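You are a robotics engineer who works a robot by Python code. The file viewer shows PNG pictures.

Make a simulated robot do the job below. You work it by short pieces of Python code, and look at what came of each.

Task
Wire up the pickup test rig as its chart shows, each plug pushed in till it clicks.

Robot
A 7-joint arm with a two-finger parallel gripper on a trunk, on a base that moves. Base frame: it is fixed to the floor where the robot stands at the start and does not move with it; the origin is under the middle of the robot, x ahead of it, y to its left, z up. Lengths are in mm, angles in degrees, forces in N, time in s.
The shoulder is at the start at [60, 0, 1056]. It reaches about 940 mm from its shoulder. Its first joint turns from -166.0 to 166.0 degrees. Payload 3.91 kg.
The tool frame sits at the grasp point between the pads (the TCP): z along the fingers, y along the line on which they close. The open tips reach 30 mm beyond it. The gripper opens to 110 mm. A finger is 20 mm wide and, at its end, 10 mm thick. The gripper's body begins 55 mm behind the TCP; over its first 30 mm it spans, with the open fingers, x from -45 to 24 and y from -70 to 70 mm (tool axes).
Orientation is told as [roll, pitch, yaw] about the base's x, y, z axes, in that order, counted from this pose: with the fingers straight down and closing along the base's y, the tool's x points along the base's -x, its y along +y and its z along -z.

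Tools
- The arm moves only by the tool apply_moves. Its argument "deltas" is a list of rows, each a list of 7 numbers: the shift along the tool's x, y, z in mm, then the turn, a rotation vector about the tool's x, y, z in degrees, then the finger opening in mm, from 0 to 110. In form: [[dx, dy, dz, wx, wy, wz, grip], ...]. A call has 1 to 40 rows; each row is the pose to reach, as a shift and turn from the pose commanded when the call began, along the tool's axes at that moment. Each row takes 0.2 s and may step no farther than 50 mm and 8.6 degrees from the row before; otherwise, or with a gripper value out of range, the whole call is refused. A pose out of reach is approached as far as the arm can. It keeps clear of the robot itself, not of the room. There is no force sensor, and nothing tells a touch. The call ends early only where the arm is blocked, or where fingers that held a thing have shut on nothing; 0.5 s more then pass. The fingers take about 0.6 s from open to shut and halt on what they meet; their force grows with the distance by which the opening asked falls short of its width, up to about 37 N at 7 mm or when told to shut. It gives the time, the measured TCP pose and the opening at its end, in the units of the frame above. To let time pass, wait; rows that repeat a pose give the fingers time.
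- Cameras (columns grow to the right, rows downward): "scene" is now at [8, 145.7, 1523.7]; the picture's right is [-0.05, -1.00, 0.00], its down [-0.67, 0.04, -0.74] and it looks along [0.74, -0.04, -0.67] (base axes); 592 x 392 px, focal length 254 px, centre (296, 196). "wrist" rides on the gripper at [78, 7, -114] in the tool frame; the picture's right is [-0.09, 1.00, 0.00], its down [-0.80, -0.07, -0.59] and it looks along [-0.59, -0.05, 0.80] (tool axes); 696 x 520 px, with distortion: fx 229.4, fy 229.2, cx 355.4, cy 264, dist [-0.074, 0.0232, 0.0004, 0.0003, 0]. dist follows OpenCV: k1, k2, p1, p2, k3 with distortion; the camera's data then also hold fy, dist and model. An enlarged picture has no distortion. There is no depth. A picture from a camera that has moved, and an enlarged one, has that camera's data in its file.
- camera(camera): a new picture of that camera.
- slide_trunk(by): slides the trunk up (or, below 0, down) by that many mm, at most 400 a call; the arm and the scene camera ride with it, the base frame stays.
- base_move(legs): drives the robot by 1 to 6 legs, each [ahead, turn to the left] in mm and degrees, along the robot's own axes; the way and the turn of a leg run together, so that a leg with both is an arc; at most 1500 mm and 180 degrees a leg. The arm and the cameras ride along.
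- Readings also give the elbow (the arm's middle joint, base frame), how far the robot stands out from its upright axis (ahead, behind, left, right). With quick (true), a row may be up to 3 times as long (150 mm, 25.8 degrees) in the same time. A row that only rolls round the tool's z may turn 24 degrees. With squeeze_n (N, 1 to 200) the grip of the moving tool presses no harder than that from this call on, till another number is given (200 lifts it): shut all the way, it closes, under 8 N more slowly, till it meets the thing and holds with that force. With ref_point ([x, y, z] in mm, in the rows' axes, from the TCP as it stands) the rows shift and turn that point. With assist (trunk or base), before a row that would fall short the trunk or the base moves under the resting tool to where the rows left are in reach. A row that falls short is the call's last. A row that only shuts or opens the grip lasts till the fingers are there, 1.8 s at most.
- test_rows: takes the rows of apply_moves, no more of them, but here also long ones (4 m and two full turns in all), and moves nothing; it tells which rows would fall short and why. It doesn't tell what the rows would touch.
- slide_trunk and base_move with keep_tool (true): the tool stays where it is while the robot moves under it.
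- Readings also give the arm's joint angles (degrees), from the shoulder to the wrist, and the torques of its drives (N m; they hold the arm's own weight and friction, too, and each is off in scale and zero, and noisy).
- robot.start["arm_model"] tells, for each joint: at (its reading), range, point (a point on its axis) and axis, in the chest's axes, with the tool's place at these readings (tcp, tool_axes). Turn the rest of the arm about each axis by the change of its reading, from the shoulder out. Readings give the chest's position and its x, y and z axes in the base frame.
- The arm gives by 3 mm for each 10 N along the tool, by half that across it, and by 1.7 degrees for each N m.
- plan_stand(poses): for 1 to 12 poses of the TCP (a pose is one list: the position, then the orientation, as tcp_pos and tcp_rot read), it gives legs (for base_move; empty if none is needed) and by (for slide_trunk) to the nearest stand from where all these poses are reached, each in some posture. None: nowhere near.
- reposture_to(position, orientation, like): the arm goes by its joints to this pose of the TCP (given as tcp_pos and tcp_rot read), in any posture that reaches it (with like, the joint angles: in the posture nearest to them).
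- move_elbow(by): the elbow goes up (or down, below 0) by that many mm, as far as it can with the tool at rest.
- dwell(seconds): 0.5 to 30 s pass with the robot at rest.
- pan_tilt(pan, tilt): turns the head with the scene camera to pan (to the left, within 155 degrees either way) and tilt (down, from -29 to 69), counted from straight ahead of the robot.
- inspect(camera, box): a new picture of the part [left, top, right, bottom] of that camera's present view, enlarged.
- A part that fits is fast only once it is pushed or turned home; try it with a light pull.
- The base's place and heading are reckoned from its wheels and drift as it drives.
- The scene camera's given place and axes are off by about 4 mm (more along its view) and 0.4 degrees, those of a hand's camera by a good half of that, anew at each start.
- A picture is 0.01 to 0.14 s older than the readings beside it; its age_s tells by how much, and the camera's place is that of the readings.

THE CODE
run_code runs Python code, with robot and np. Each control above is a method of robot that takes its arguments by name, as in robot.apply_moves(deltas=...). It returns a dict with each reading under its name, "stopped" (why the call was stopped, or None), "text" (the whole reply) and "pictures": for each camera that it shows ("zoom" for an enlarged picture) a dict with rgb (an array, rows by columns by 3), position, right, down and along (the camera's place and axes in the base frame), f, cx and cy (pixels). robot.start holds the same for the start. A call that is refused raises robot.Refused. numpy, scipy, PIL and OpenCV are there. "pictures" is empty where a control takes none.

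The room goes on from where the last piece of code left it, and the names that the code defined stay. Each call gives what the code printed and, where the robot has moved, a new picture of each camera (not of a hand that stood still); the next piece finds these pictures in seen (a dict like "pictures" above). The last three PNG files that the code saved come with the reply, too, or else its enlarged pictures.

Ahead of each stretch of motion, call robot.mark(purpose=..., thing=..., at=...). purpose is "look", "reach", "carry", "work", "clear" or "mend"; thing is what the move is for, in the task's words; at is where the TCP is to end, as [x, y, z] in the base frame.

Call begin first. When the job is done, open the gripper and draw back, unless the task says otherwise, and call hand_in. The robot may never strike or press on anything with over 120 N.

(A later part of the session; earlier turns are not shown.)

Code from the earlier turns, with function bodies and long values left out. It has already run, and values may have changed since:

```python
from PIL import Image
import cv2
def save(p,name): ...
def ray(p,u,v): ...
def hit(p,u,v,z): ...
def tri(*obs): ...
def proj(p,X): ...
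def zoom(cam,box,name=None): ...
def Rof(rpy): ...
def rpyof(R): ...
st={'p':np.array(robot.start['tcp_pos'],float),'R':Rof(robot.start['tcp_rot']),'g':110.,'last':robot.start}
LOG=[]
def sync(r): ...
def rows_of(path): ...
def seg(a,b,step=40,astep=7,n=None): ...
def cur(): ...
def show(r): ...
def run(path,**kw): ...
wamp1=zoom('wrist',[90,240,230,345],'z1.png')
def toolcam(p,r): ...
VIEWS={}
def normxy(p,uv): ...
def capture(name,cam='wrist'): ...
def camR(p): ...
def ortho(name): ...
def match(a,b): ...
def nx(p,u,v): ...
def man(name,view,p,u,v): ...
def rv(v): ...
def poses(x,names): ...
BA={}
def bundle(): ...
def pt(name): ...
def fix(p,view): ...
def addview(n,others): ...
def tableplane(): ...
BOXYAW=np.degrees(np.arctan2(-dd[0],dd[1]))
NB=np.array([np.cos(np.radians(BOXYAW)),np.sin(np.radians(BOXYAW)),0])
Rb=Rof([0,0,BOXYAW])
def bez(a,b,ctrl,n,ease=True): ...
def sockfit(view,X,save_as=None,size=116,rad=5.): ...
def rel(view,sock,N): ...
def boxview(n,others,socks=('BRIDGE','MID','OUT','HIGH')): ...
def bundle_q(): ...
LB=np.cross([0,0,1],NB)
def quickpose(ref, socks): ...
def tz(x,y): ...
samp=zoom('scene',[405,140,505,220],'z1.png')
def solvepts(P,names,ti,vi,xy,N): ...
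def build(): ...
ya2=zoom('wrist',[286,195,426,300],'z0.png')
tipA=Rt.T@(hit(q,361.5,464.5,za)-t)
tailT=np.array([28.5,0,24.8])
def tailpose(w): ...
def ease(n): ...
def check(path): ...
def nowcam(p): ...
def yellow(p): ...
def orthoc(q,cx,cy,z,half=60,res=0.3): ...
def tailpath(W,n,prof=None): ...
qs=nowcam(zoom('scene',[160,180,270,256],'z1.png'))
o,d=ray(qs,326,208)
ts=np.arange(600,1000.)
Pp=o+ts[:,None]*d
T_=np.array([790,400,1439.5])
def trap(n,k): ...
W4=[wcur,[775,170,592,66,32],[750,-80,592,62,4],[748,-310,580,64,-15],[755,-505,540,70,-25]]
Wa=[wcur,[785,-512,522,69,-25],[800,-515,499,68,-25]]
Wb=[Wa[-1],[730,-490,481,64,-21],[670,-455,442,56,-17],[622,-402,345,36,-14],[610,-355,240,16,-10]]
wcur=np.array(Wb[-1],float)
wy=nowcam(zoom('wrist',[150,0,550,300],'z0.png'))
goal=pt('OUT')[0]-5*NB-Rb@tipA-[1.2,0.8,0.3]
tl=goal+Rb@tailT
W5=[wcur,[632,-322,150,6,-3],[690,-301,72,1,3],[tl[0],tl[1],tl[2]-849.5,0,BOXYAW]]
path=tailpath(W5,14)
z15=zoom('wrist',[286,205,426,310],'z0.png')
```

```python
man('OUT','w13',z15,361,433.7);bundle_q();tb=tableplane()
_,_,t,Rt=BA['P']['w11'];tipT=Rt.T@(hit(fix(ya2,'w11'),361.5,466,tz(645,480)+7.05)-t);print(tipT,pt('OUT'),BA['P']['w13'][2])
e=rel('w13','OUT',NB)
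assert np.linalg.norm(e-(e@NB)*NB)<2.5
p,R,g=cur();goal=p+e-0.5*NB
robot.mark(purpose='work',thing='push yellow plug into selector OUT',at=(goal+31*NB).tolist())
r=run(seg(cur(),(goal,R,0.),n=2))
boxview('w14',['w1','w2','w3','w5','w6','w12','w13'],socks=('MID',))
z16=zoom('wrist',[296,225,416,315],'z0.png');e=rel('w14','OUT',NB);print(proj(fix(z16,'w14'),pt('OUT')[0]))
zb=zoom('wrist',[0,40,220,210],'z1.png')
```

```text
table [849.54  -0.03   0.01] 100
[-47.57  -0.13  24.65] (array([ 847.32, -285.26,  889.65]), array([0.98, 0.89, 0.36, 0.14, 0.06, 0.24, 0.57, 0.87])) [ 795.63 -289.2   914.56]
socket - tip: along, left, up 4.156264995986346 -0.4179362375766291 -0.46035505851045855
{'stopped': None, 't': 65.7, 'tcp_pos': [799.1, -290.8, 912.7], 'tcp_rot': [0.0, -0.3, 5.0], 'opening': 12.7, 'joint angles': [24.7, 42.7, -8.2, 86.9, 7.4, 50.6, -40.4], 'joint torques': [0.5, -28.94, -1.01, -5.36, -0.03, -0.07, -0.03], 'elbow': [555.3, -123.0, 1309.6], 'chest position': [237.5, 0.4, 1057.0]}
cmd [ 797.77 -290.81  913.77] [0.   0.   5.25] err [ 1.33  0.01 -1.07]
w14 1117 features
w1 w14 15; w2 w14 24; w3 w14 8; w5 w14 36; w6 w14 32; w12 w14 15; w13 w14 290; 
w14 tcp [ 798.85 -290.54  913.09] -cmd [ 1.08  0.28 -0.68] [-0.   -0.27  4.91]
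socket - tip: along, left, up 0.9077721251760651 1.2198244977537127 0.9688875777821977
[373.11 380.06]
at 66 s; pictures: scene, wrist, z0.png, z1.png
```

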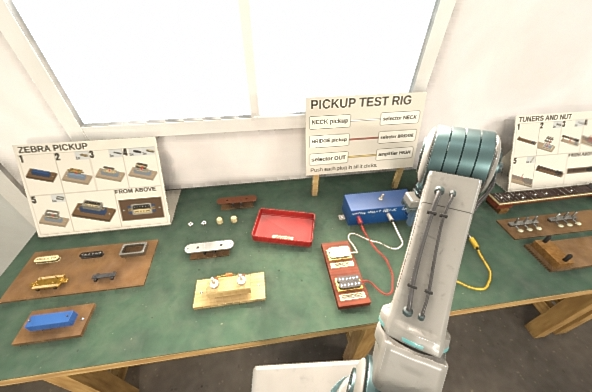

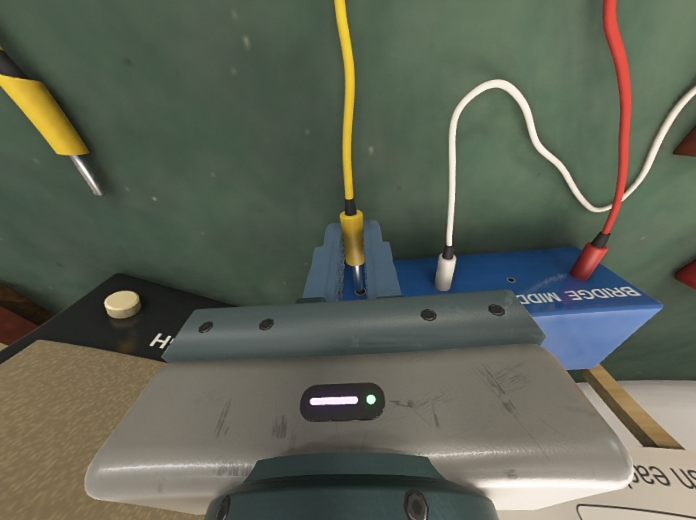

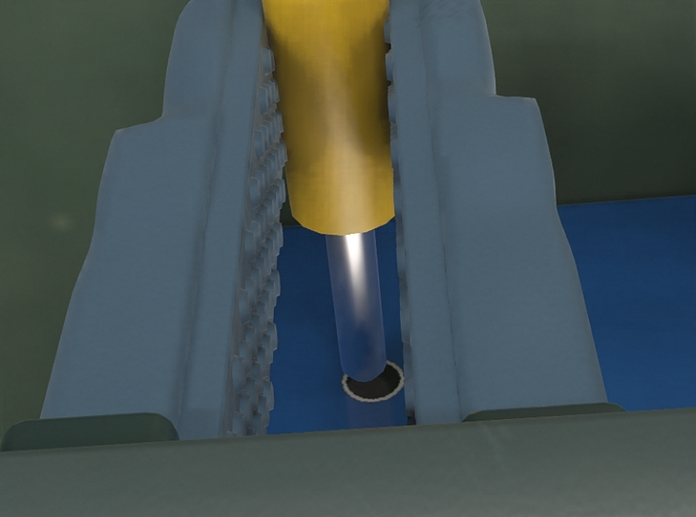

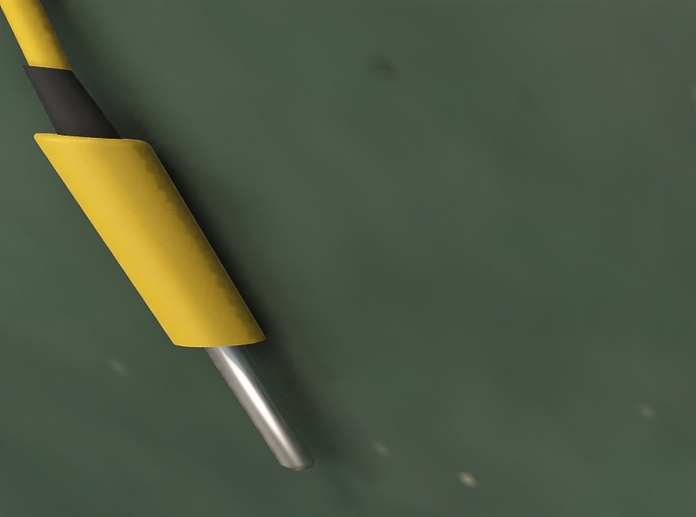

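```python
p,R,g=cur();p0=p+1.15*LB+[0,0,0.85]+0.4*NB
r=run([(p0,R,0.)]+seg((p0,R,0.),(p0+6*NB,R,0.),n=3))
z17=zoom('wrist',[296,225,416,315],'z0.png')
quickpose('w14',['MID']);e=rel('tmp','OUT',NB)
```

```text
{'stopped': None, 't': 66.9, 'tcp_pos': [805.5, -289.5, 914.3], 'tcp_rot': [0.1, 0.3, 5.2], 'opening': 12.7, 'joint angles': [24.2, 43.5, -8.2, 85.3, 7.1, 51.9, -39.9], 'joint torques': [-0.71, -30.61, -1.16, -6.64, 0.25, -0.19, 0.01], 'elbow': [560.3, -124.8, 1304.2], 'chest position': [237.4, 0.4, 1057.0]}
cmd [ 804.04 -289.08  914.62] [0.   0.   5.25] err [ 1.46 -0.42 -0.32]
1 socks; tcp [ 804.72 -289.2   914.4 ] -cmd [ 0.68 -0.12 -0.22] [0.03 0.26 5.16] cost 0.5845098394841992
socket - tip: along, left, up -4.832813474598632 0.20888091535041312 0.10069754098742578
at 67 s; pictures: scene, wrist, z0.png
```

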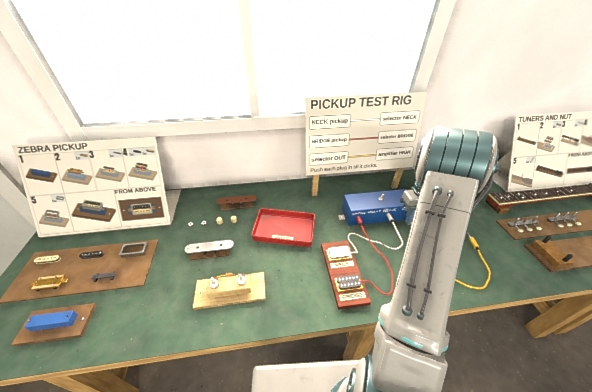

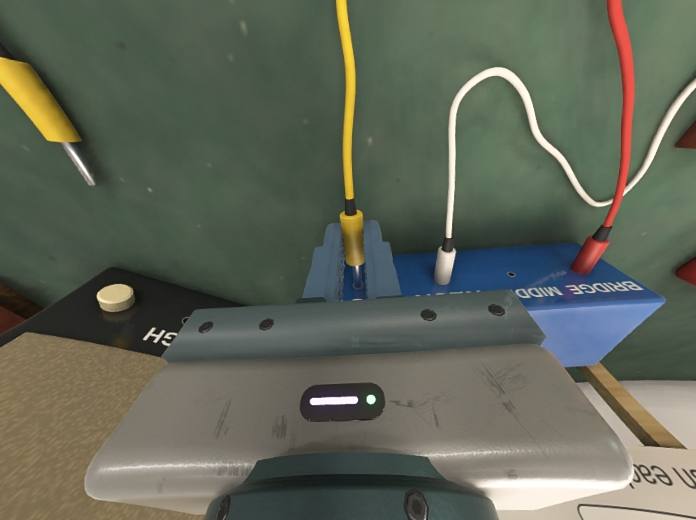

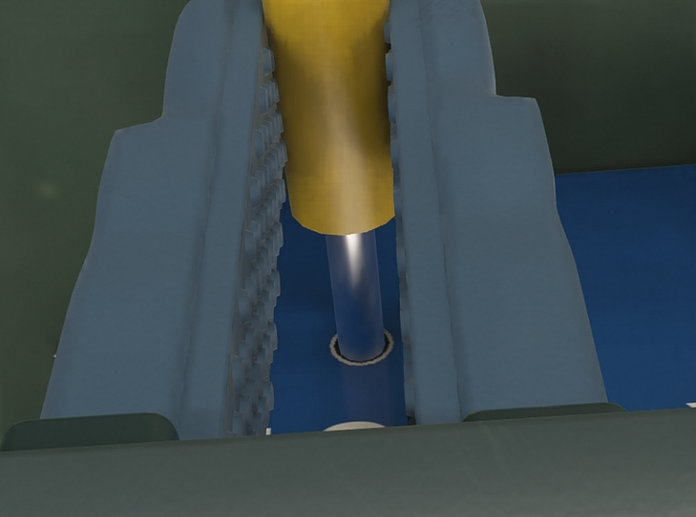

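```python
p,R,g=cur();r=run(seg(cur(),(p+32.5*NB,R,0.),n=9))
z18=zoom('wrist',[296,205,416,295],'z0.png')
quickpose('w14',['MID','HIGH']);e=rel('tmp','OUT',NB)
```

```text
{'stopped': None, 't': 69.0, 'tcp_pos': [830.7, -286.2, 914.5], 'tcp_rot': [0.1, 0.7, 5.1], 'opening': 12.7, 'joint angles': [23.1, 46.9, -8.2, 78.8, 7.0, 55.6, -37.8], 'joint torques': [-4.48, -31.9, 3.78, -10.59, 2.05, -3.5, 0.04], 'elbow': [574.0, -124.4, 1289.8], 'chest position': [235.5, 0.5, 1056.2]}
cmd [ 836.4  -286.11  914.62] [0.   0.   5.25] err [-5.7  -0.09 -0.12]
2 socks; tcp [ 830.26 -286.75  914.23] -cmd [-6.15 -0.64 -0.39] [0.15 0.71 5.04] cost 0.3376403714828652
socket - tip: along, left, up -30.288123208814763 0.1488741653144622 0.6446773992533963
at 69 s; pictures: scene, wrist, z0.png
```

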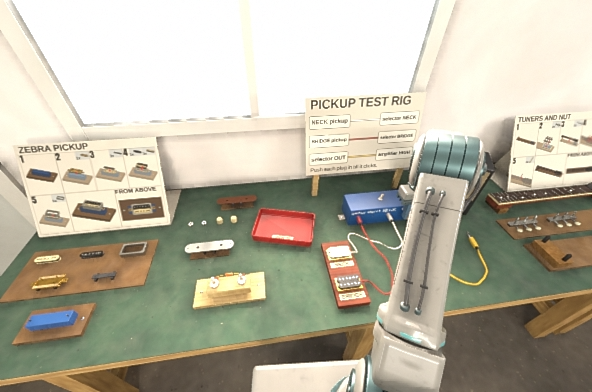

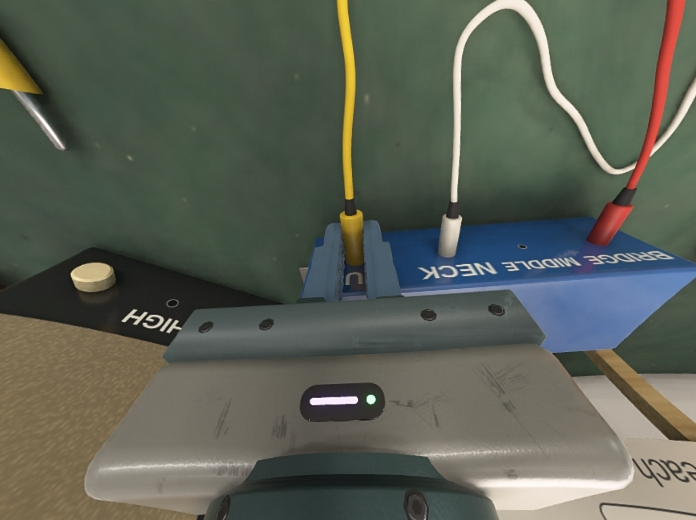

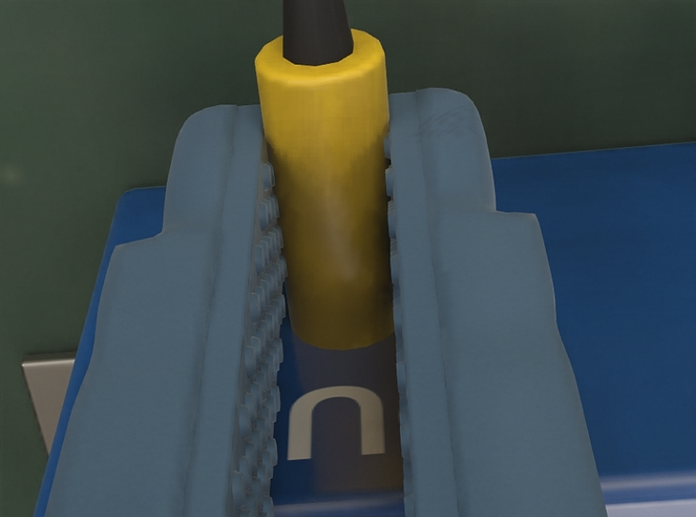

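```python
p,R,g=cur();robot.mark(purpose='work',thing='light pull on yellow plug in selector OUT',at=(p-9.6*NB).tolist())
r=run(seg(cur(),(p-9.6*NB,R,0.),n=3))
z19=zoom('wrist',[296,205,416,295],'z0.png')
quickpose('w14',['MID','HIGH']);e=rel('tmp','OUT',NB)
sB=nowcam(zoom('scene',[430,222,530,295],'z1.png'))
```

```text
{'stopped': None, 't': 70.0, 'tcp_pos': [830.4, -286.2, 914.1], 'tcp_rot': [0.0, 0.0, 5.0], 'opening': 12.7, 'joint angles': [23.3, 46.1, -8.1, 80.2, 7.1, 54.2, -38.1], 'joint torques': [-1.42, -31.82, -0.58, -5.16, 0.1, 0.69, -0.02], 'elbow': [570.1, -123.4, 1294.9], 'chest position': [235.9, -0.2, 1055.0]}
cmd [ 826.84 -286.99  914.62] [0.   0.   5.25] err [ 3.56  0.79 -0.52]
2 socks; tcp [ 829.96 -286.59  913.78] -cmd [ 3.12  0.4  -0.83] [-0.09  0.02  5.05] cost 0.8201170001671861
socket - tip: along, left, up -30.313155952146484 0.056944236108314165 0.5099918398686896
at 70 s; pictures: scene, wrist, z0.png, z1.png
```

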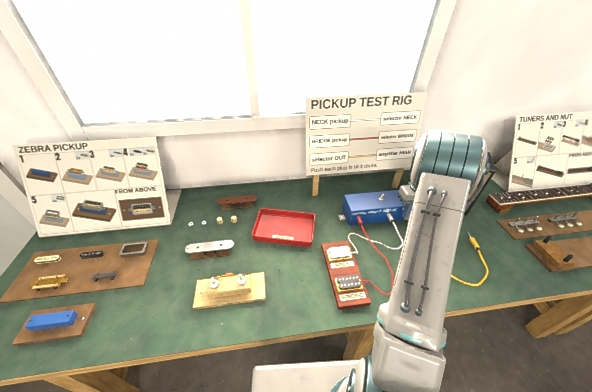

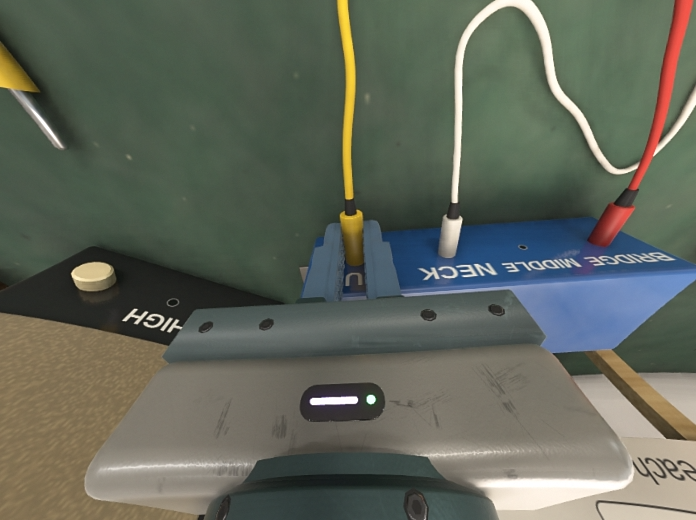

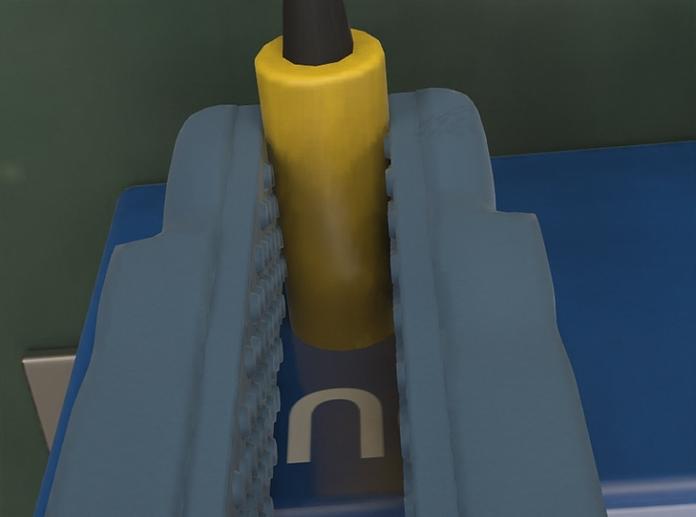

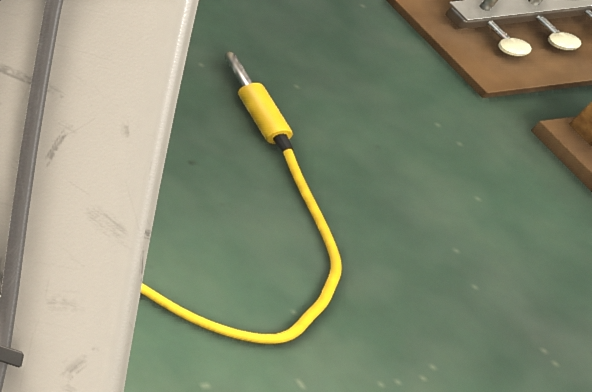

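```python
print('B',hit(sB,230,54,856.5),hit(sB,286,147,856.5));q=fix(zb,'w14');print(hit(q,298,465,856.5),hit(q,48,67,856.5))
ims=[]
for c_,r_ in LOG:
    if 34<r_['t']<42 and r_['pictures']:
        p=r_['pictures']['scene'];x=BA['x'];BA['P']['now']=(p['position']+x[6:9],rv(x[9:12])@camR(p),None,None);q=fix(p,'now')
        R=Rof(r_['tcp_rot']);t=np.array(r_['tcp_pos']);c=proj(q,t+R@[0,0,-90]);x0,y0=int(c[0])-60,max(int(c[1])-60,0)
        im=cv2.resize(p['rgb'][y0:y0+120,x0:x0+120],None,fx=5,fy=5,interpolation=cv2.INTER_CUBIC).copy()
        for yy,col in ((0,(255,0,0)),(-50,(0,0,255))):
            for xx in (-45,-65,-85):
                a,b=[((proj(q,t+R@[xx,yy,zz])-[x0,y0]+.5)*5).astype(int) for zz in (-55,-155)];cv2.line(im,tuple(map(int,a)),tuple(map(int,b)),col,1)
        ims.append(im)
print(len(ims))
if ims: Image.fromarray(np.hstack(ims[:2])).save('z0.png')
sg=zoom('scene',[370,160,469,226],'z1.png')
```

```text
B [ 776.91 -486.28  856.5 ] [ 704.58 -479.69  856.5 ]
[ 776.8  -485.83  856.5 ] [ 701.83 -479.23  856.5 ]
0
at 70 s; pictures: z1.png
```

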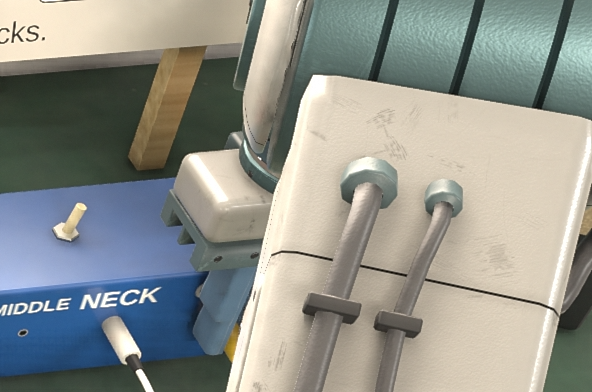

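```python
qf=fix(VIEWS['s2']['full'],'s2')
def intool(u,v,t,rpy,ys=(0,20)):
    R=Rof(rpy);o,d=ray(qf,u,v);o=R.T@(o-np.array(t));d=R.T@d
    return [(o+d*(y-o[1])/d[1]).round() for y in ys]
for uv in [(168,54),(180,46),(187,54),(176,64),(152,94)]: print(uv,intool(*uv,[804.7,385.6,1335.9],[-.3,-59.9,86.1]))
for u,v in [(211,22),(211,48),(222,55),(218,80)]: print(intool(220+(u-296)/2.61,225+(v-196)/2.61,[723.9,332.3,1121.1],[0,-17.4,81.8]))
import os;print(sorted(os.listdir('.'))[:8],len(os.listdir('.')))
AMPYAW=-23.6;NA=np.array([np.cos(np.radians(AMPYAW)),np.sin(np.radians(AMPYAW)),0]);LA=np.cross([0,0,1],NA)
TILT=22
check([(np.array([760.,-380,960]),Rof([0,-10,0]),30),(np.array([717.,-480,883]),Rof([0,-TILT,-5]),30),(pt('HIGH')[0]-70*NA+[0,0,26.4],Rof([0,-TILT,AMPYAW]),0),(pt('HIGH')[0]-22*NA+[0,0,26.4],Rof([0,-TILT,AMPYAW]),0)])
```

```text
(168, 54) [array([-45.,   0., -57.]), array([-44.,  20., -67.])]
(180, 46) [array([-43.,   0., -88.]), array([-42.,  20., -97.])]
(187, 54) [array([-26.,   0., -89.]), array([-26.,  20., -99.])]
(176, 64) [array([-24.,   0., -57.]), array([-24.,  20., -67.])]
(152, 94) [array([-8.,  0., 34.]), array([-8., 20., 21.])]
[array([-48.,  -0., -80.]), array([-40.,  20., -97.])]
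[array([-47.,   0., -51.]), array([-40.,  20., -70.])]
[array([-37.,  -0., -47.]), array([-30.,  20., -66.])]
[array([-40.,   0., -16.]), array([-33.,  20., -36.])]
['.link', '.mark', '.new', '.shown', 'now.json', 'pics', 'printed.txt', 'z0.png'] 10
n 4 max step 133.3341666640625 18.600000000000005 every row is in reach
at 70 s; pictures: scene, wrist
```

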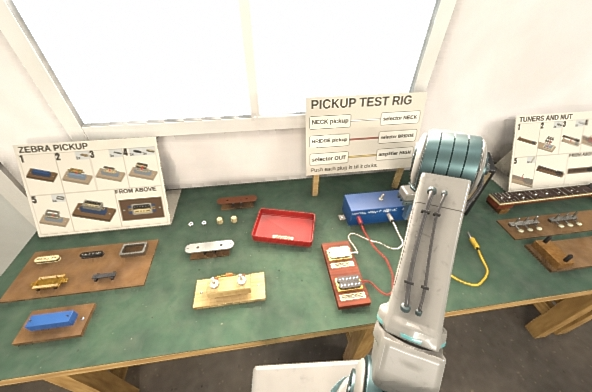

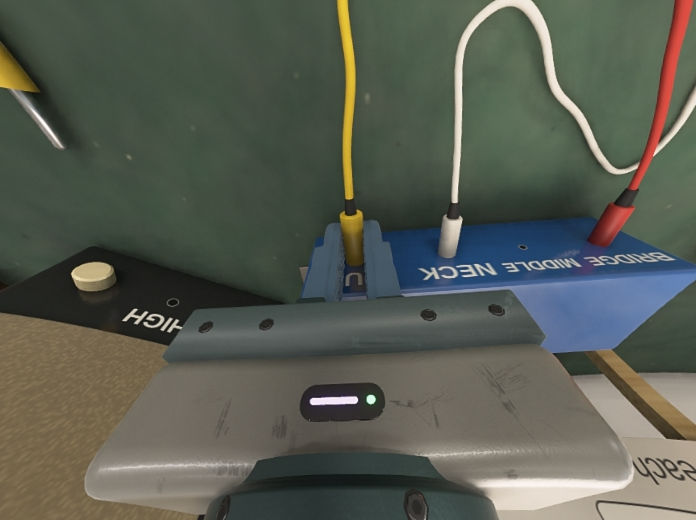

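```python
p,R,g=cur()
robot.mark(purpose='clear',thing='yellow plug in selector OUT',at=(p+[-6,-0.5,26]).tolist())
b=(p+[-6,-0.5,26],R,30.)
r=run([(p,R,30.)]+seg((p,R,30.),b,n=2))
RB=Rof([0,-TILT,-5.0]);gB=np.array([716.8,-480.7,883.0])-[1.1,0.7,0]
robot.mark(purpose='reach',thing='yellow lead, loose plug',at=gB.tolist())
path=bez(cur(),(gB,RB,30.),[st['p']+[-55,-25,20],gB+[-8,0,85]],13);check(path)
r=run(path)
capture('w15');zb1=zoom('wrist',[286,195,426,300],'z0.png')
addview('w15',['w1','w2','w3','w7','w12','w13','s2']);bundle_q();tb=tableplane();print(BA['P']['w15'][2],rpyof(BA['P']['w15'][3]))
```

```text
{'stopped': None, 't': 71.4, 'tcp_pos': [821.1, -287.5, 941.1], 'tcp_rot': [-0.1, 0.0, 4.9], 'opening': 30.0, 'joint angles': [23.5, 43.0, -8.3, 81.3, 6.8, 56.1, -38.3], 'joint torques': [-0.15, -28.9, -1.22, -6.03, -0.11, 0.14, 0.04], 'elbow': [556.4, -121.1, 1312.1], 'chest position': [235.5, -0.0, 1055.0]}
cmd [ 820.84 -287.49  940.62] [0.   0.   5.25] err [ 0.26 -0.01  0.48]
n 13 max step 30.531798918240607 2.467247454440455 every row is in reach
{'stopped': None, 't': 74.4, 'tcp_pos': [717.9, -481.0, 883.9], 'tcp_rot': [-0.1, -21.7, -4.9], 'opening': 30.0, 'joint angles': [56.3, 47.4, 3.6, 85.9, 24.4, 34.7, -68.0], 'joint torques': [-0.26, -29.19, 0.97, -5.41, 0.22, -0.25, 0.0], 'elbow': [467.3, -255.0, 1284.7], 'chest position': [236.5, 0.2, 1056.5]}
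cmd [ 715.7 -481.4  883. ] [  0. -22.  -5.] err [2.2 0.4 0.9]
w15 1376 features
w1 w15 7; w2 w15 7; w3 w15 4; w7 w15 4; w12 w15 9; w13 w15 6; s2 w15 5; 
table [850.59  -0.02  -0.01] 99
[ 717.77 -480.56  883.61] [ -0.1  -21.75  -4.91]
at 74 s; pictures: scene, wrist, z0.png
```

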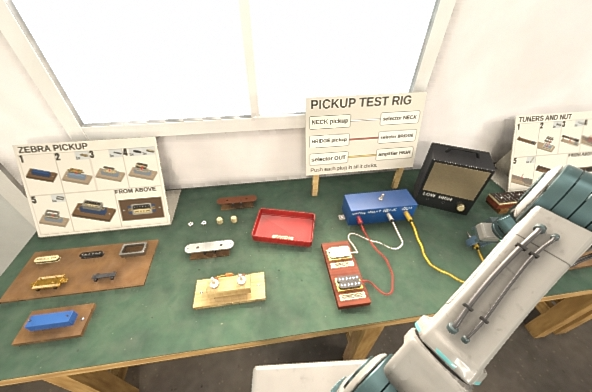

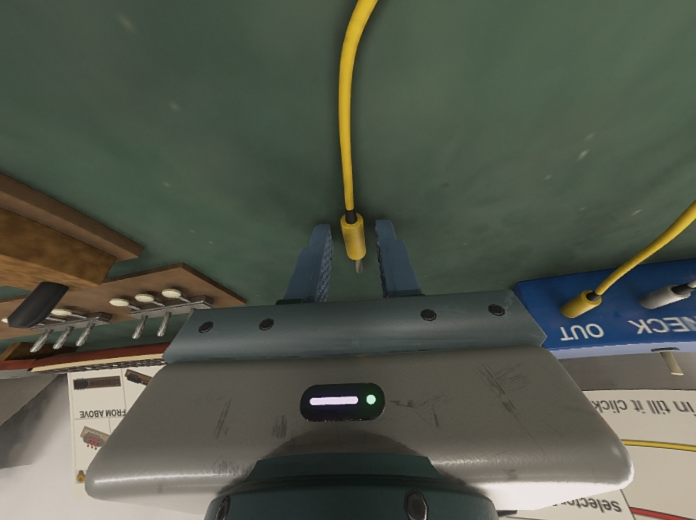

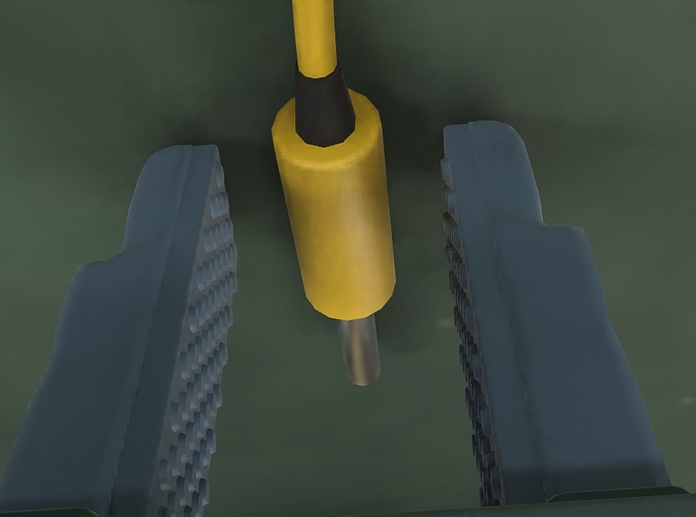

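```python
p,R,g=cur();r=run([(p,R,0.)])
capture('w16');zb2=zoom('wrist',[296,200,416,290],'z0.png')
addview('w16',['w1','w2','w3','w7','w12','w13','w15','s2']);bundle_q();tb=tableplane();print(BA['P']['w16'][2],rpyof(BA['P']['w16'][3]))
Image.fromarray(cv2.resize(zb2['rgb'][300:460,280:440],None,fx=4,fy=4,interpolation=cv2.INTER_CUBIC)).save('z1.png')
```

```text
{'stopped': None, 't': 75.0, 'tcp_pos': [717.9, -479.9, 882.5], 'tcp_rot': [0.0, -21.7, -4.9], 'opening': 12.6, 'joint angles': [56.3, 47.5, 3.6, 85.8, 24.4, 34.7, -68.0], 'joint torques': [0.1, -29.89, 1.01, -5.62, 0.25, -0.14, 0.0], 'elbow': [468.8, -251.8, 1287.8], 'chest position': [236.6, 0.1, 1056.5]}
cmd [ 715.7 -481.4  883. ] [  0. -22.  -5.] err [ 2.2  1.5 -0.5]
w16 1368 features
w1 w16 9; w2 w16 5; w3 w16 4; w7 w16 5; w12 w16 11; w13 w16 4; w15 w16 149; s2 w16 8; 
table [850.24  -0.02   0.  ] 100
[ 717.73 -480.63  882.81] [ -0.11 -21.77  -4.94]
at 75 s; pictures: scene, wrist, z0.png, z1.png
```

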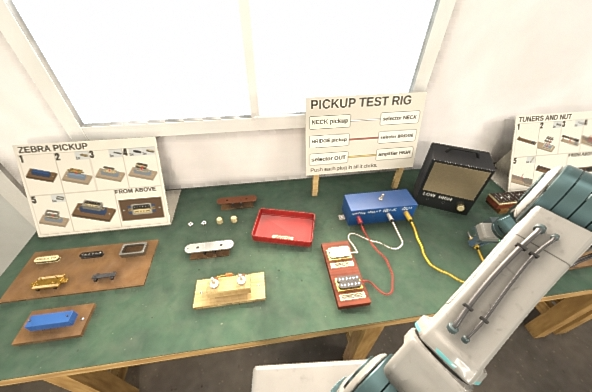

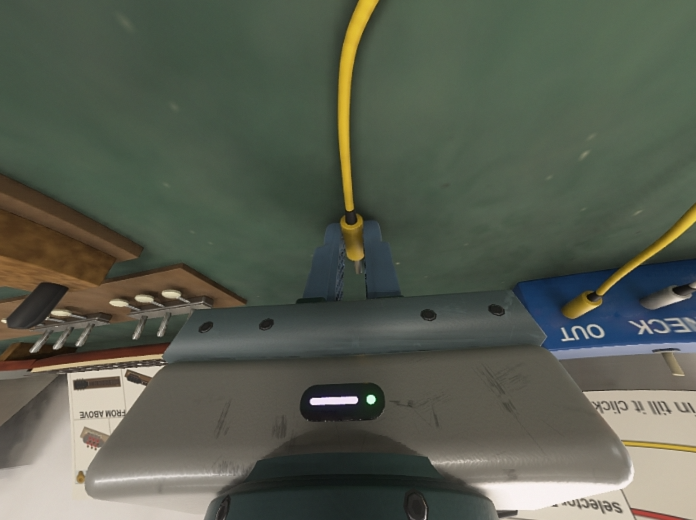

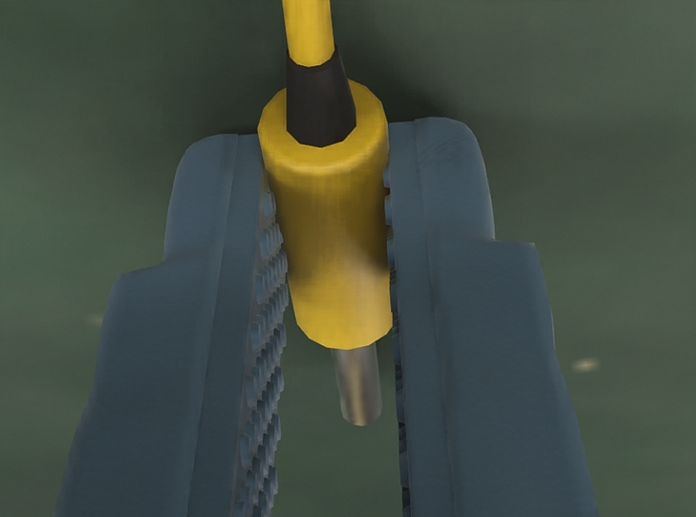

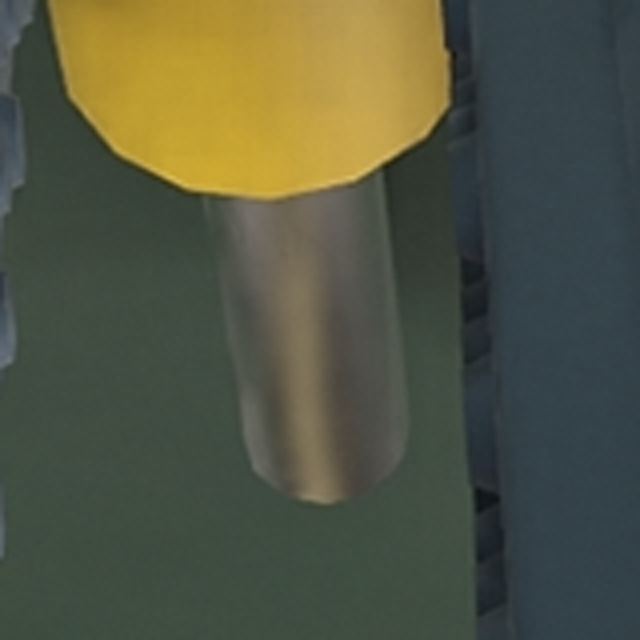

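```python
def tipB():
    _,_,t,Rt=BA['P']['w16'];q=fix(zb2,'w16');za=tz(750,-483)+7.05
    tip=hit(q,361,413.2,za);fr=hit(q,348,348.5,za+7);bk=hit(q,323,125,za);print('tip',tip,'front rim top',fr,'back',bk,'heading',np.degrees(np.arctan2(*(tip-bk)[1::-1])),rpyof(Rt))
    return Rt.T@(tip-t)
tipT=tipB();print(tipT,pt('HIGH'))
q=fix(samp,'s2');a,b=hit(q,197,110,1040),hit(q,471,163,1040);y1=np.degrees(np.arctan2(-(a-b)[0],(a-b)[1]))
q=fix(wamp1,'w1');a,b=hit(q,478,291,925),hit(q,113,217,925);y2=np.degrees(np.arctan2(-(a-b)[0],(a-b)[1]));print(y1,y2)
RH=Rof([0,-21.8,AMPYAW]);goal=pt('HIGH')[0]-8*NA-RH@tipT-[1.3,0.7,0];print(goal)
path=bez(cur(),(goal,RH,0.),[st['p']+[0,5,40],goal-75*NA+[0,0,5]],11);check(path)
print([(a[0]+a[1]@tipT).round() for a in path])
```

```text
tip [ 777.83 -486.02  857.28] front rim top [ 748.22 -483.42  864.28] back [ 712.92 -480.17  857.28] heading -5.151198695912555 [ -0.11 -21.77  -4.94]
[-46.57  -0.11  46.09] (array([ 892.72, -444.36,  890.14]), array([0.49, 0.34, 0.29, 0.27, 0.29, 0.54]))
-23.81594391343481 -23.584086801182224
[ 828.82 -417.6   915.64]
n 11 max step 19.898057484373275 2.2360409651104893 every row is in reach
[array([ 776., -486.,  863.]), array([ 778., -484.,  870.]), array([ 781., -478.,  878.]), array([ 788., -469.,  884.]), array([ 799., -457.,  889.]), array([ 812., -446.,  892.]), array([ 828., -437.,  893.]), array([ 845., -433.,  893.]), array([ 861., -434.,  892.]), array([ 875., -438.,  891.]), array([ 884., -442.,  890.])]
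at 75 s; pictures: scene, wrist
```

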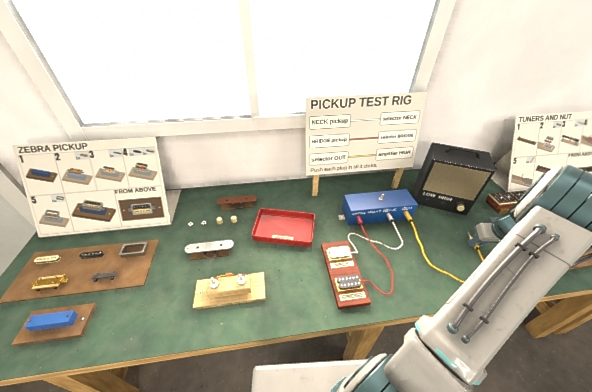

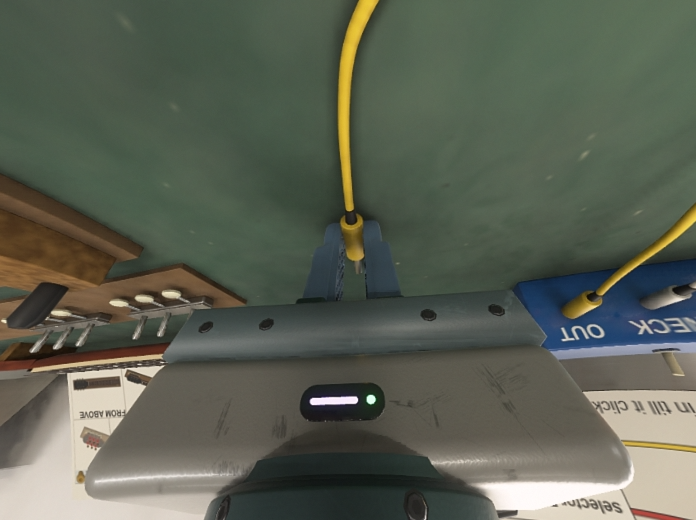

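```python
robot.mark(purpose='carry',thing='yellow plug to amplifier HIGH',at=goal.tolist())
r=run(path)
boxview('w17',['w1','w2','w3','w5','w12','w13','s2'],socks=('LOW','HIGH'))
zb3=zoom('wrist',[296,200,416,290],'z0.png');tb=tableplane();tipT=tipB()
print(pt('HIGH'),pt('LOW'));e=rel('w17','HIGH',NA);print(proj(fix(zb3,'w17'),pt('HIGH')[0]))
```

```text
{'stopped': None, 't': 77.6, 'tcp_pos': [830.1, -416.6, 915.7], 'tcp_rot': [0.1, -21.8, -23.5], 'opening': 12.6, 'joint angles': [33.9, 47.2, -9.7, 80.8, 24.0, 33.4, -33.6], 'joint torques': [0.04, -31.27, -1.74, -5.59, 0.06, -0.49, 0.0], 'elbow': [545.9, -172.5, 1289.4], 'chest position': [236.8, 0.3, 1056.5]}
cmd [ 828.82 -417.6   915.64] [  0.  -21.8 -23.6] err [1.28 1.   0.06]
w17 1570 features
w1 w17 9; w2 w17 2; w3 w17 2; w5 w17 2; w12 w17 9; w13 w17 4; s2 w17 4; 
miss HIGH
w17 tcp [ 829.82 -417.28  915.34] -cmd [ 0.99  0.31 -0.3 ] [  0.07 -21.85 -23.5 ]
table [850.58  -0.    -0.01] 100
tip [ 777.52 -485.99  857.66] front rim top [ 747.9  -483.38  864.66] back [ 712.62 -480.11  857.66] heading -5.171601361667688 [ -0.11 -21.78  -4.94]
(array([ 892.42, -444.38,  890.54]), array([0.49, 0.34, 0.28, 0.27, 0.28, 0.55])) (array([ 914.72, -394.1 ,  890.54]), array([0.75, 0.68, 0.58, 0.25]))
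socket - tip: along, left, up 8.165999504686193 0.17417332751347614 0.4341857588381117
[365.6 440.7]
at 78 s; pictures: scene, wrist, z0.png
```

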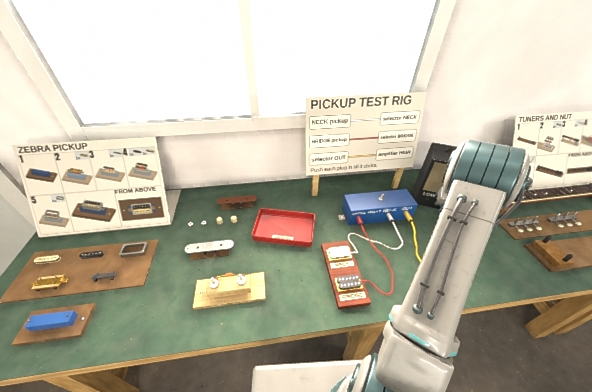

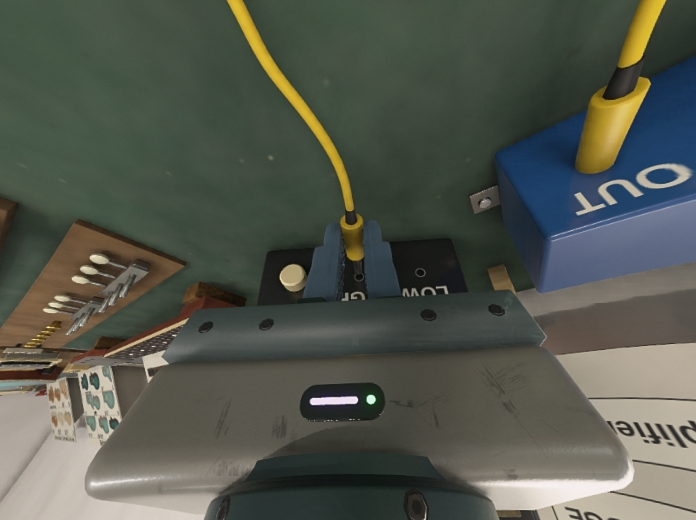

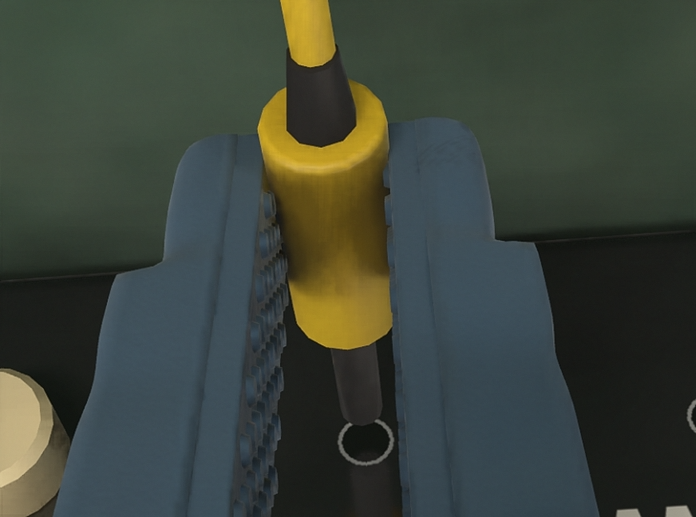

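```python
man('HIGH','w17',zb3,365.5,441.5)
e=rel('w17','HIGH',NA)
p,R,g=cur();goal=p+e-0.7*NA
robot.mark(purpose='work',thing='push yellow plug into amplifier HIGH',at=(goal+31*NA).tolist())
r=run(seg(cur(),(goal,R,0.),n=3))
zb4=zoom('wrist',[296,200,416,290],'z0.png')
quickpose('w17',['LOW']);e=rel('tmp','HIGH',NA);print(proj(fix(zb4,'tmp'),pt('HIGH')[0]))
Image.fromarray(cv2.resize(np.clip(zb4['rgb'][330:490,280:440].astype(float)*2,0,255).astype(np.uint8),None,fx=4,fy=4,interpolation=cv2.INTER_CUBIC)).save('z1.png')
```

```text
socket - tip: along, left, up 8.215024652585445 0.15534098328089183 0.44821218440779376
{'stopped': None, 't': 78.5, 'tcp_pos': [835.8, -418.5, 915.1], 'tcp_rot': [0.1, -21.8, -23.5], 'opening': 12.6, 'joint angles': [33.6, 48.1, -10.0, 78.8, 23.7, 34.5, -33.0], 'joint torques': [-0.22, -31.03, -1.79, -6.12, 0.05, -0.34, 0.03], 'elbow': [552.8, -175.7, 1281.5], 'chest position': [236.7, -0.0, 1056.5]}
cmd [ 835.77 -420.46  916.09] [  0.  -21.8 -23.6] err [ 0.03  1.96 -0.99]
1 socks; tcp [ 836.75 -420.4   916.22] -cmd [0.98 0.06 0.14] [  0.11 -21.72 -23.42] cost 2.081200478702895
socket - tip: along, left, up 0.6723768022532102 0.13401021325435392 -0.3043088421096627
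[362.06 413.57]
at 79 s; pictures: scene, wrist, z0.png, z1.png
```

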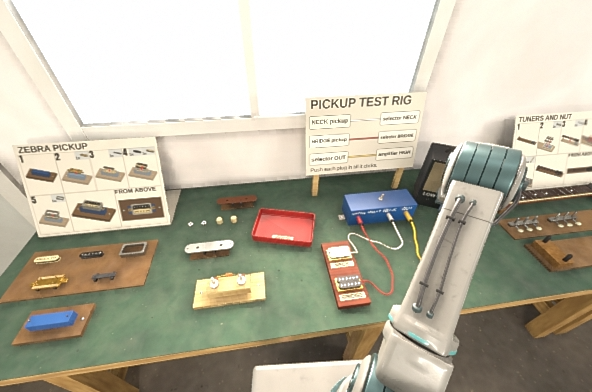

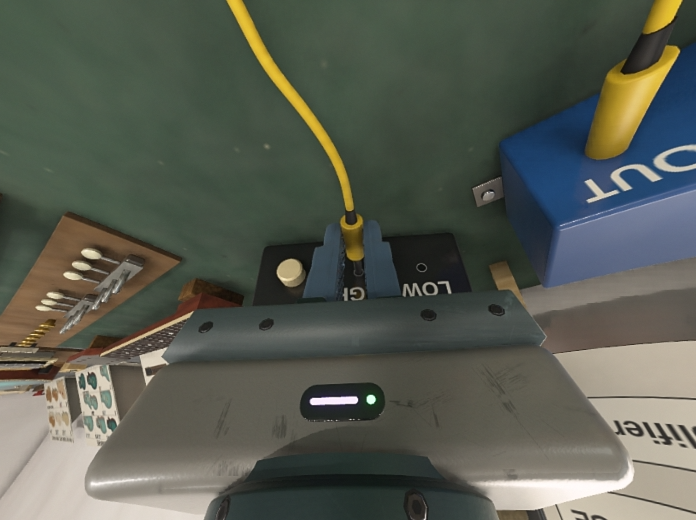

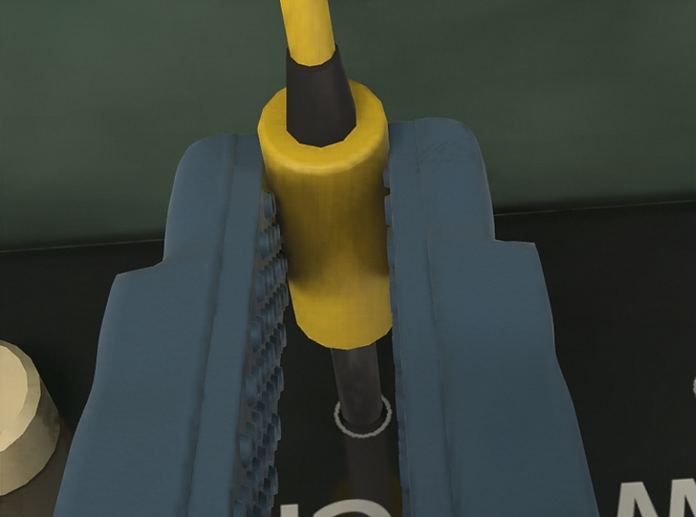

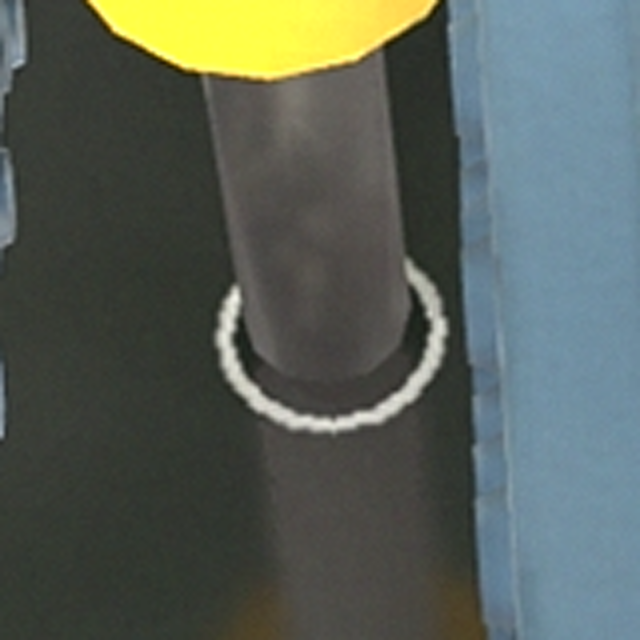

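```python
sa0=zoom('scene',[395,140,494,206])
p0,R,g=cur();p0=p0+0.1*LA-[0,0,0.1]
r=run(seg(cur(),(p0+7*NA,R,0.),n=3))
if r['joint torques'][5]>-1.9:
    r=run(seg(cur(),(p0+38*NA,R,0.),n=9))
zb5=zoom('wrist',[296,200,416,290],'z0.png')
quickpose('w17',['LOW']);e=rel('tmp','HIGH',NA)
sa1=zoom('scene',[395,140,494,206]);Image.fromarray(np.hstack([sa0['rgb'],sa1['rgb']])).save('z1.png')
```

```text
{'stopped': None, 't': 79.5, 'tcp_pos': [844.8, -422.9, 914.9], 'tcp_rot': [0.0, -21.8, -23.5], 'opening': 12.6, 'joint angles': [33.4, 49.2, -10.3, 76.7, 23.5, 35.4, -32.2], 'joint torques': [0.42, -32.73, -1.01, -6.0, 0.29, -0.36, -0.05], 'elbow': [556.2, -177.1, 1278.1], 'chest position': [236.8, 0.1, 1056.5]}
cmd [ 842.23 -423.17  915.99] [  0.  -21.8 -23.6] err [ 2.57  0.27 -1.09]
{'stopped': None, 't': 81.6, 'tcp_pos': [865.4, -433.7, 915.3], 'tcp_rot': [0.2, -20.9, -23.5], 'opening': 12.6, 'joint angles': [32.7, 53.5, -11.4, 68.2, 22.6, 40.4, -29.3], 'joint torques': [-2.35, -35.04, 0.12, -10.69, 1.4, -3.65, 0.01], 'elbow': [564.9, -182.5, 1253.6], 'chest position': [235.9, -0.8, 1056.9]}
cmd [ 870.63 -435.58  915.99] [  0.  -21.8 -23.6] err [-5.23  1.88 -0.69]
1 socks; tcp [ 865.95 -433.07  915.89] -cmd [-4.68  2.51 -0.09] [  0.22 -20.93 -23.65] cost 0.4360656349710578
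socket - tip: along, left, up -30.80777881871496 0.1959747650068501 0.8515856546174518
at 82 s; pictures: scene, wrist, z0.png, z1.png
```

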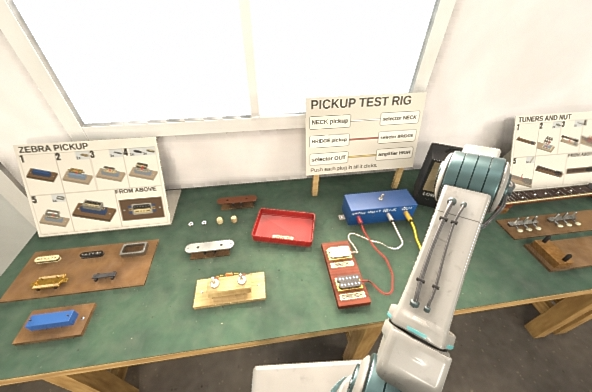

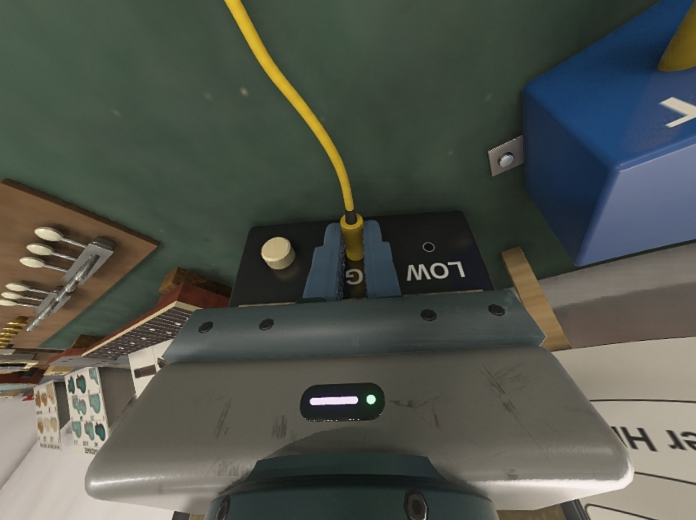

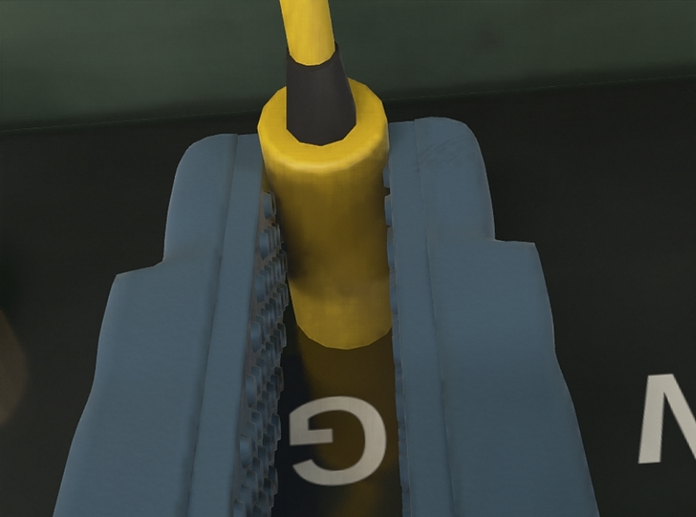

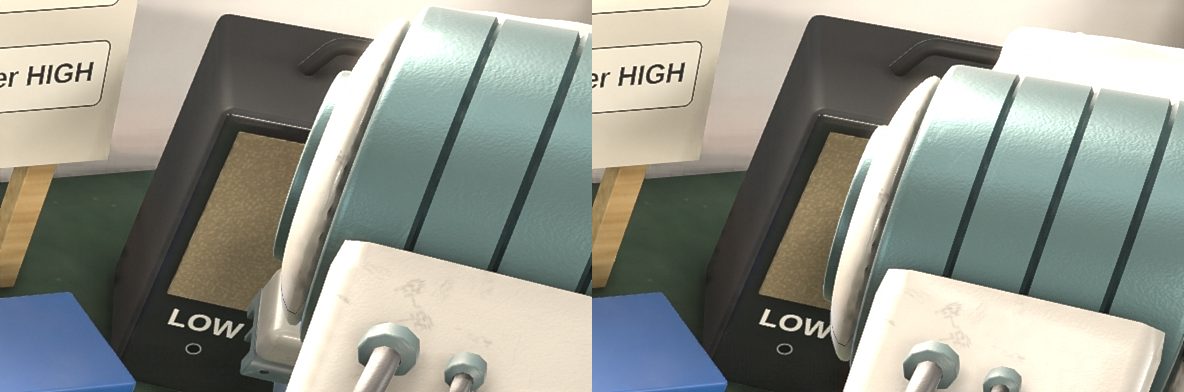

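```python
p,R,g=cur();robot.mark(purpose='work',thing='light pull on yellow plug in amplifier HIGH',at=(p-9.4*NA).tolist())
r=run(seg(cur(),(p-9.4*NA,R,0.),n=3))
zb6=zoom('wrist',[296,200,416,290],'z0.png')
quickpose('w17',['LOW']);e=rel('tmp','HIGH',NA)
```

```text
{'stopped': None, 't': 82.5, 'tcp_pos': [865.2, -433.3, 914.9], 'tcp_rot': [-0.1, -21.8, -23.6], 'opening': 12.6, 'joint angles': [31.7, 52.7, -13.0, 70.0, 25.1, 38.9, -31.1], 'joint torques': [-1.27, -34.34, -1.61, -5.37, 0.04, 0.54, -0.02], 'elbow': [568.2, -179.8, 1260.1], 'chest position': [237.6, -0.7, 1056.0]}
cmd [ 862.02 -431.82  915.99] [  0.  -21.8 -23.6] err [ 3.18 -1.48 -1.09]
1 socks; tcp [ 865.63 -432.68  915.65] -cmd [ 3.61 -0.86 -0.34] [ -0.15 -21.78 -23.62] cost 1.6976866867234788
socket - tip: along, left, up -30.732232970844017 0.23661729613693758 0.2152510052337675
at 83 s; pictures: scene, wrist, z0.png
```

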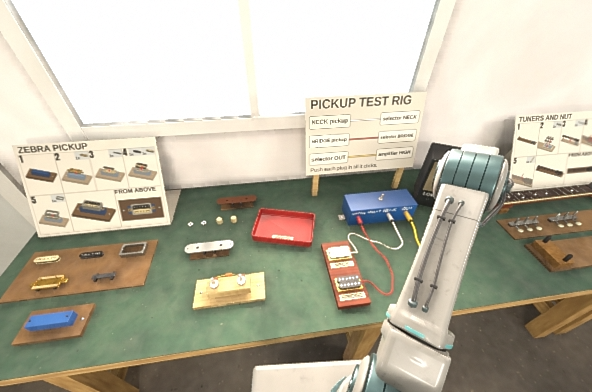

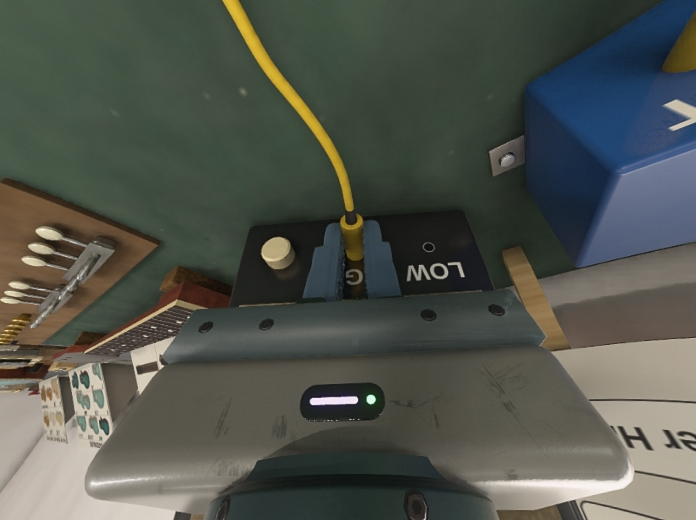

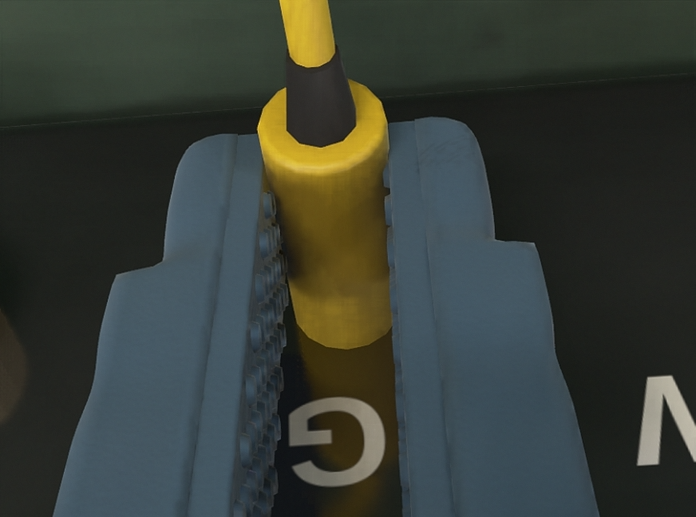

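```python
p,R,g=cur();end=np.array([690.,-400,1060])
robot.mark(purpose='clear',thing='yellow plug in amplifier HIGH',at=end.tolist())
a=(p,R,30.);b=(p-30*R[:,2],R,32.)
path=[a]+seg(a,b,n=2)+bez(b,(end,R,70.),[b[0]-70*R[:,2]],8);check(path)
r=run(path)
f1=zoom('scene',[330,175,490,280],'z0.png');f2=zoom('wrist',[310,170,610,310],'z1.png');f3=zoom('scene',[145,185,325,310],'z2.png')
```

```text
n 11 max step 36.08485963850611 0.0 every row is in reach
{'stopped': None, 't': 85.6, 'tcp_pos': [691.1, -400.3, 1061.5], 'tcp_rot': [-0.2, -21.9, -23.6], 'opening': 70.5, 'joint angles': [37.1, 21.3, -14.5, 100.1, 22.3, 41.3, -40.6], 'joint torques': [-0.16, -21.08, -1.23, -6.47, 0.07, -0.25, 0.03], 'elbow': [426.4, -113.2, 1398.4], 'chest position': [236.1, 0.3, 1055.8]}
cmd [ 690. -400. 1060.] [  0.  -21.8 -23.6] err [ 1.1 -0.3  1.5]
at 86 s; pictures: scene, wrist, z0.png, z1.png, z2.png
```

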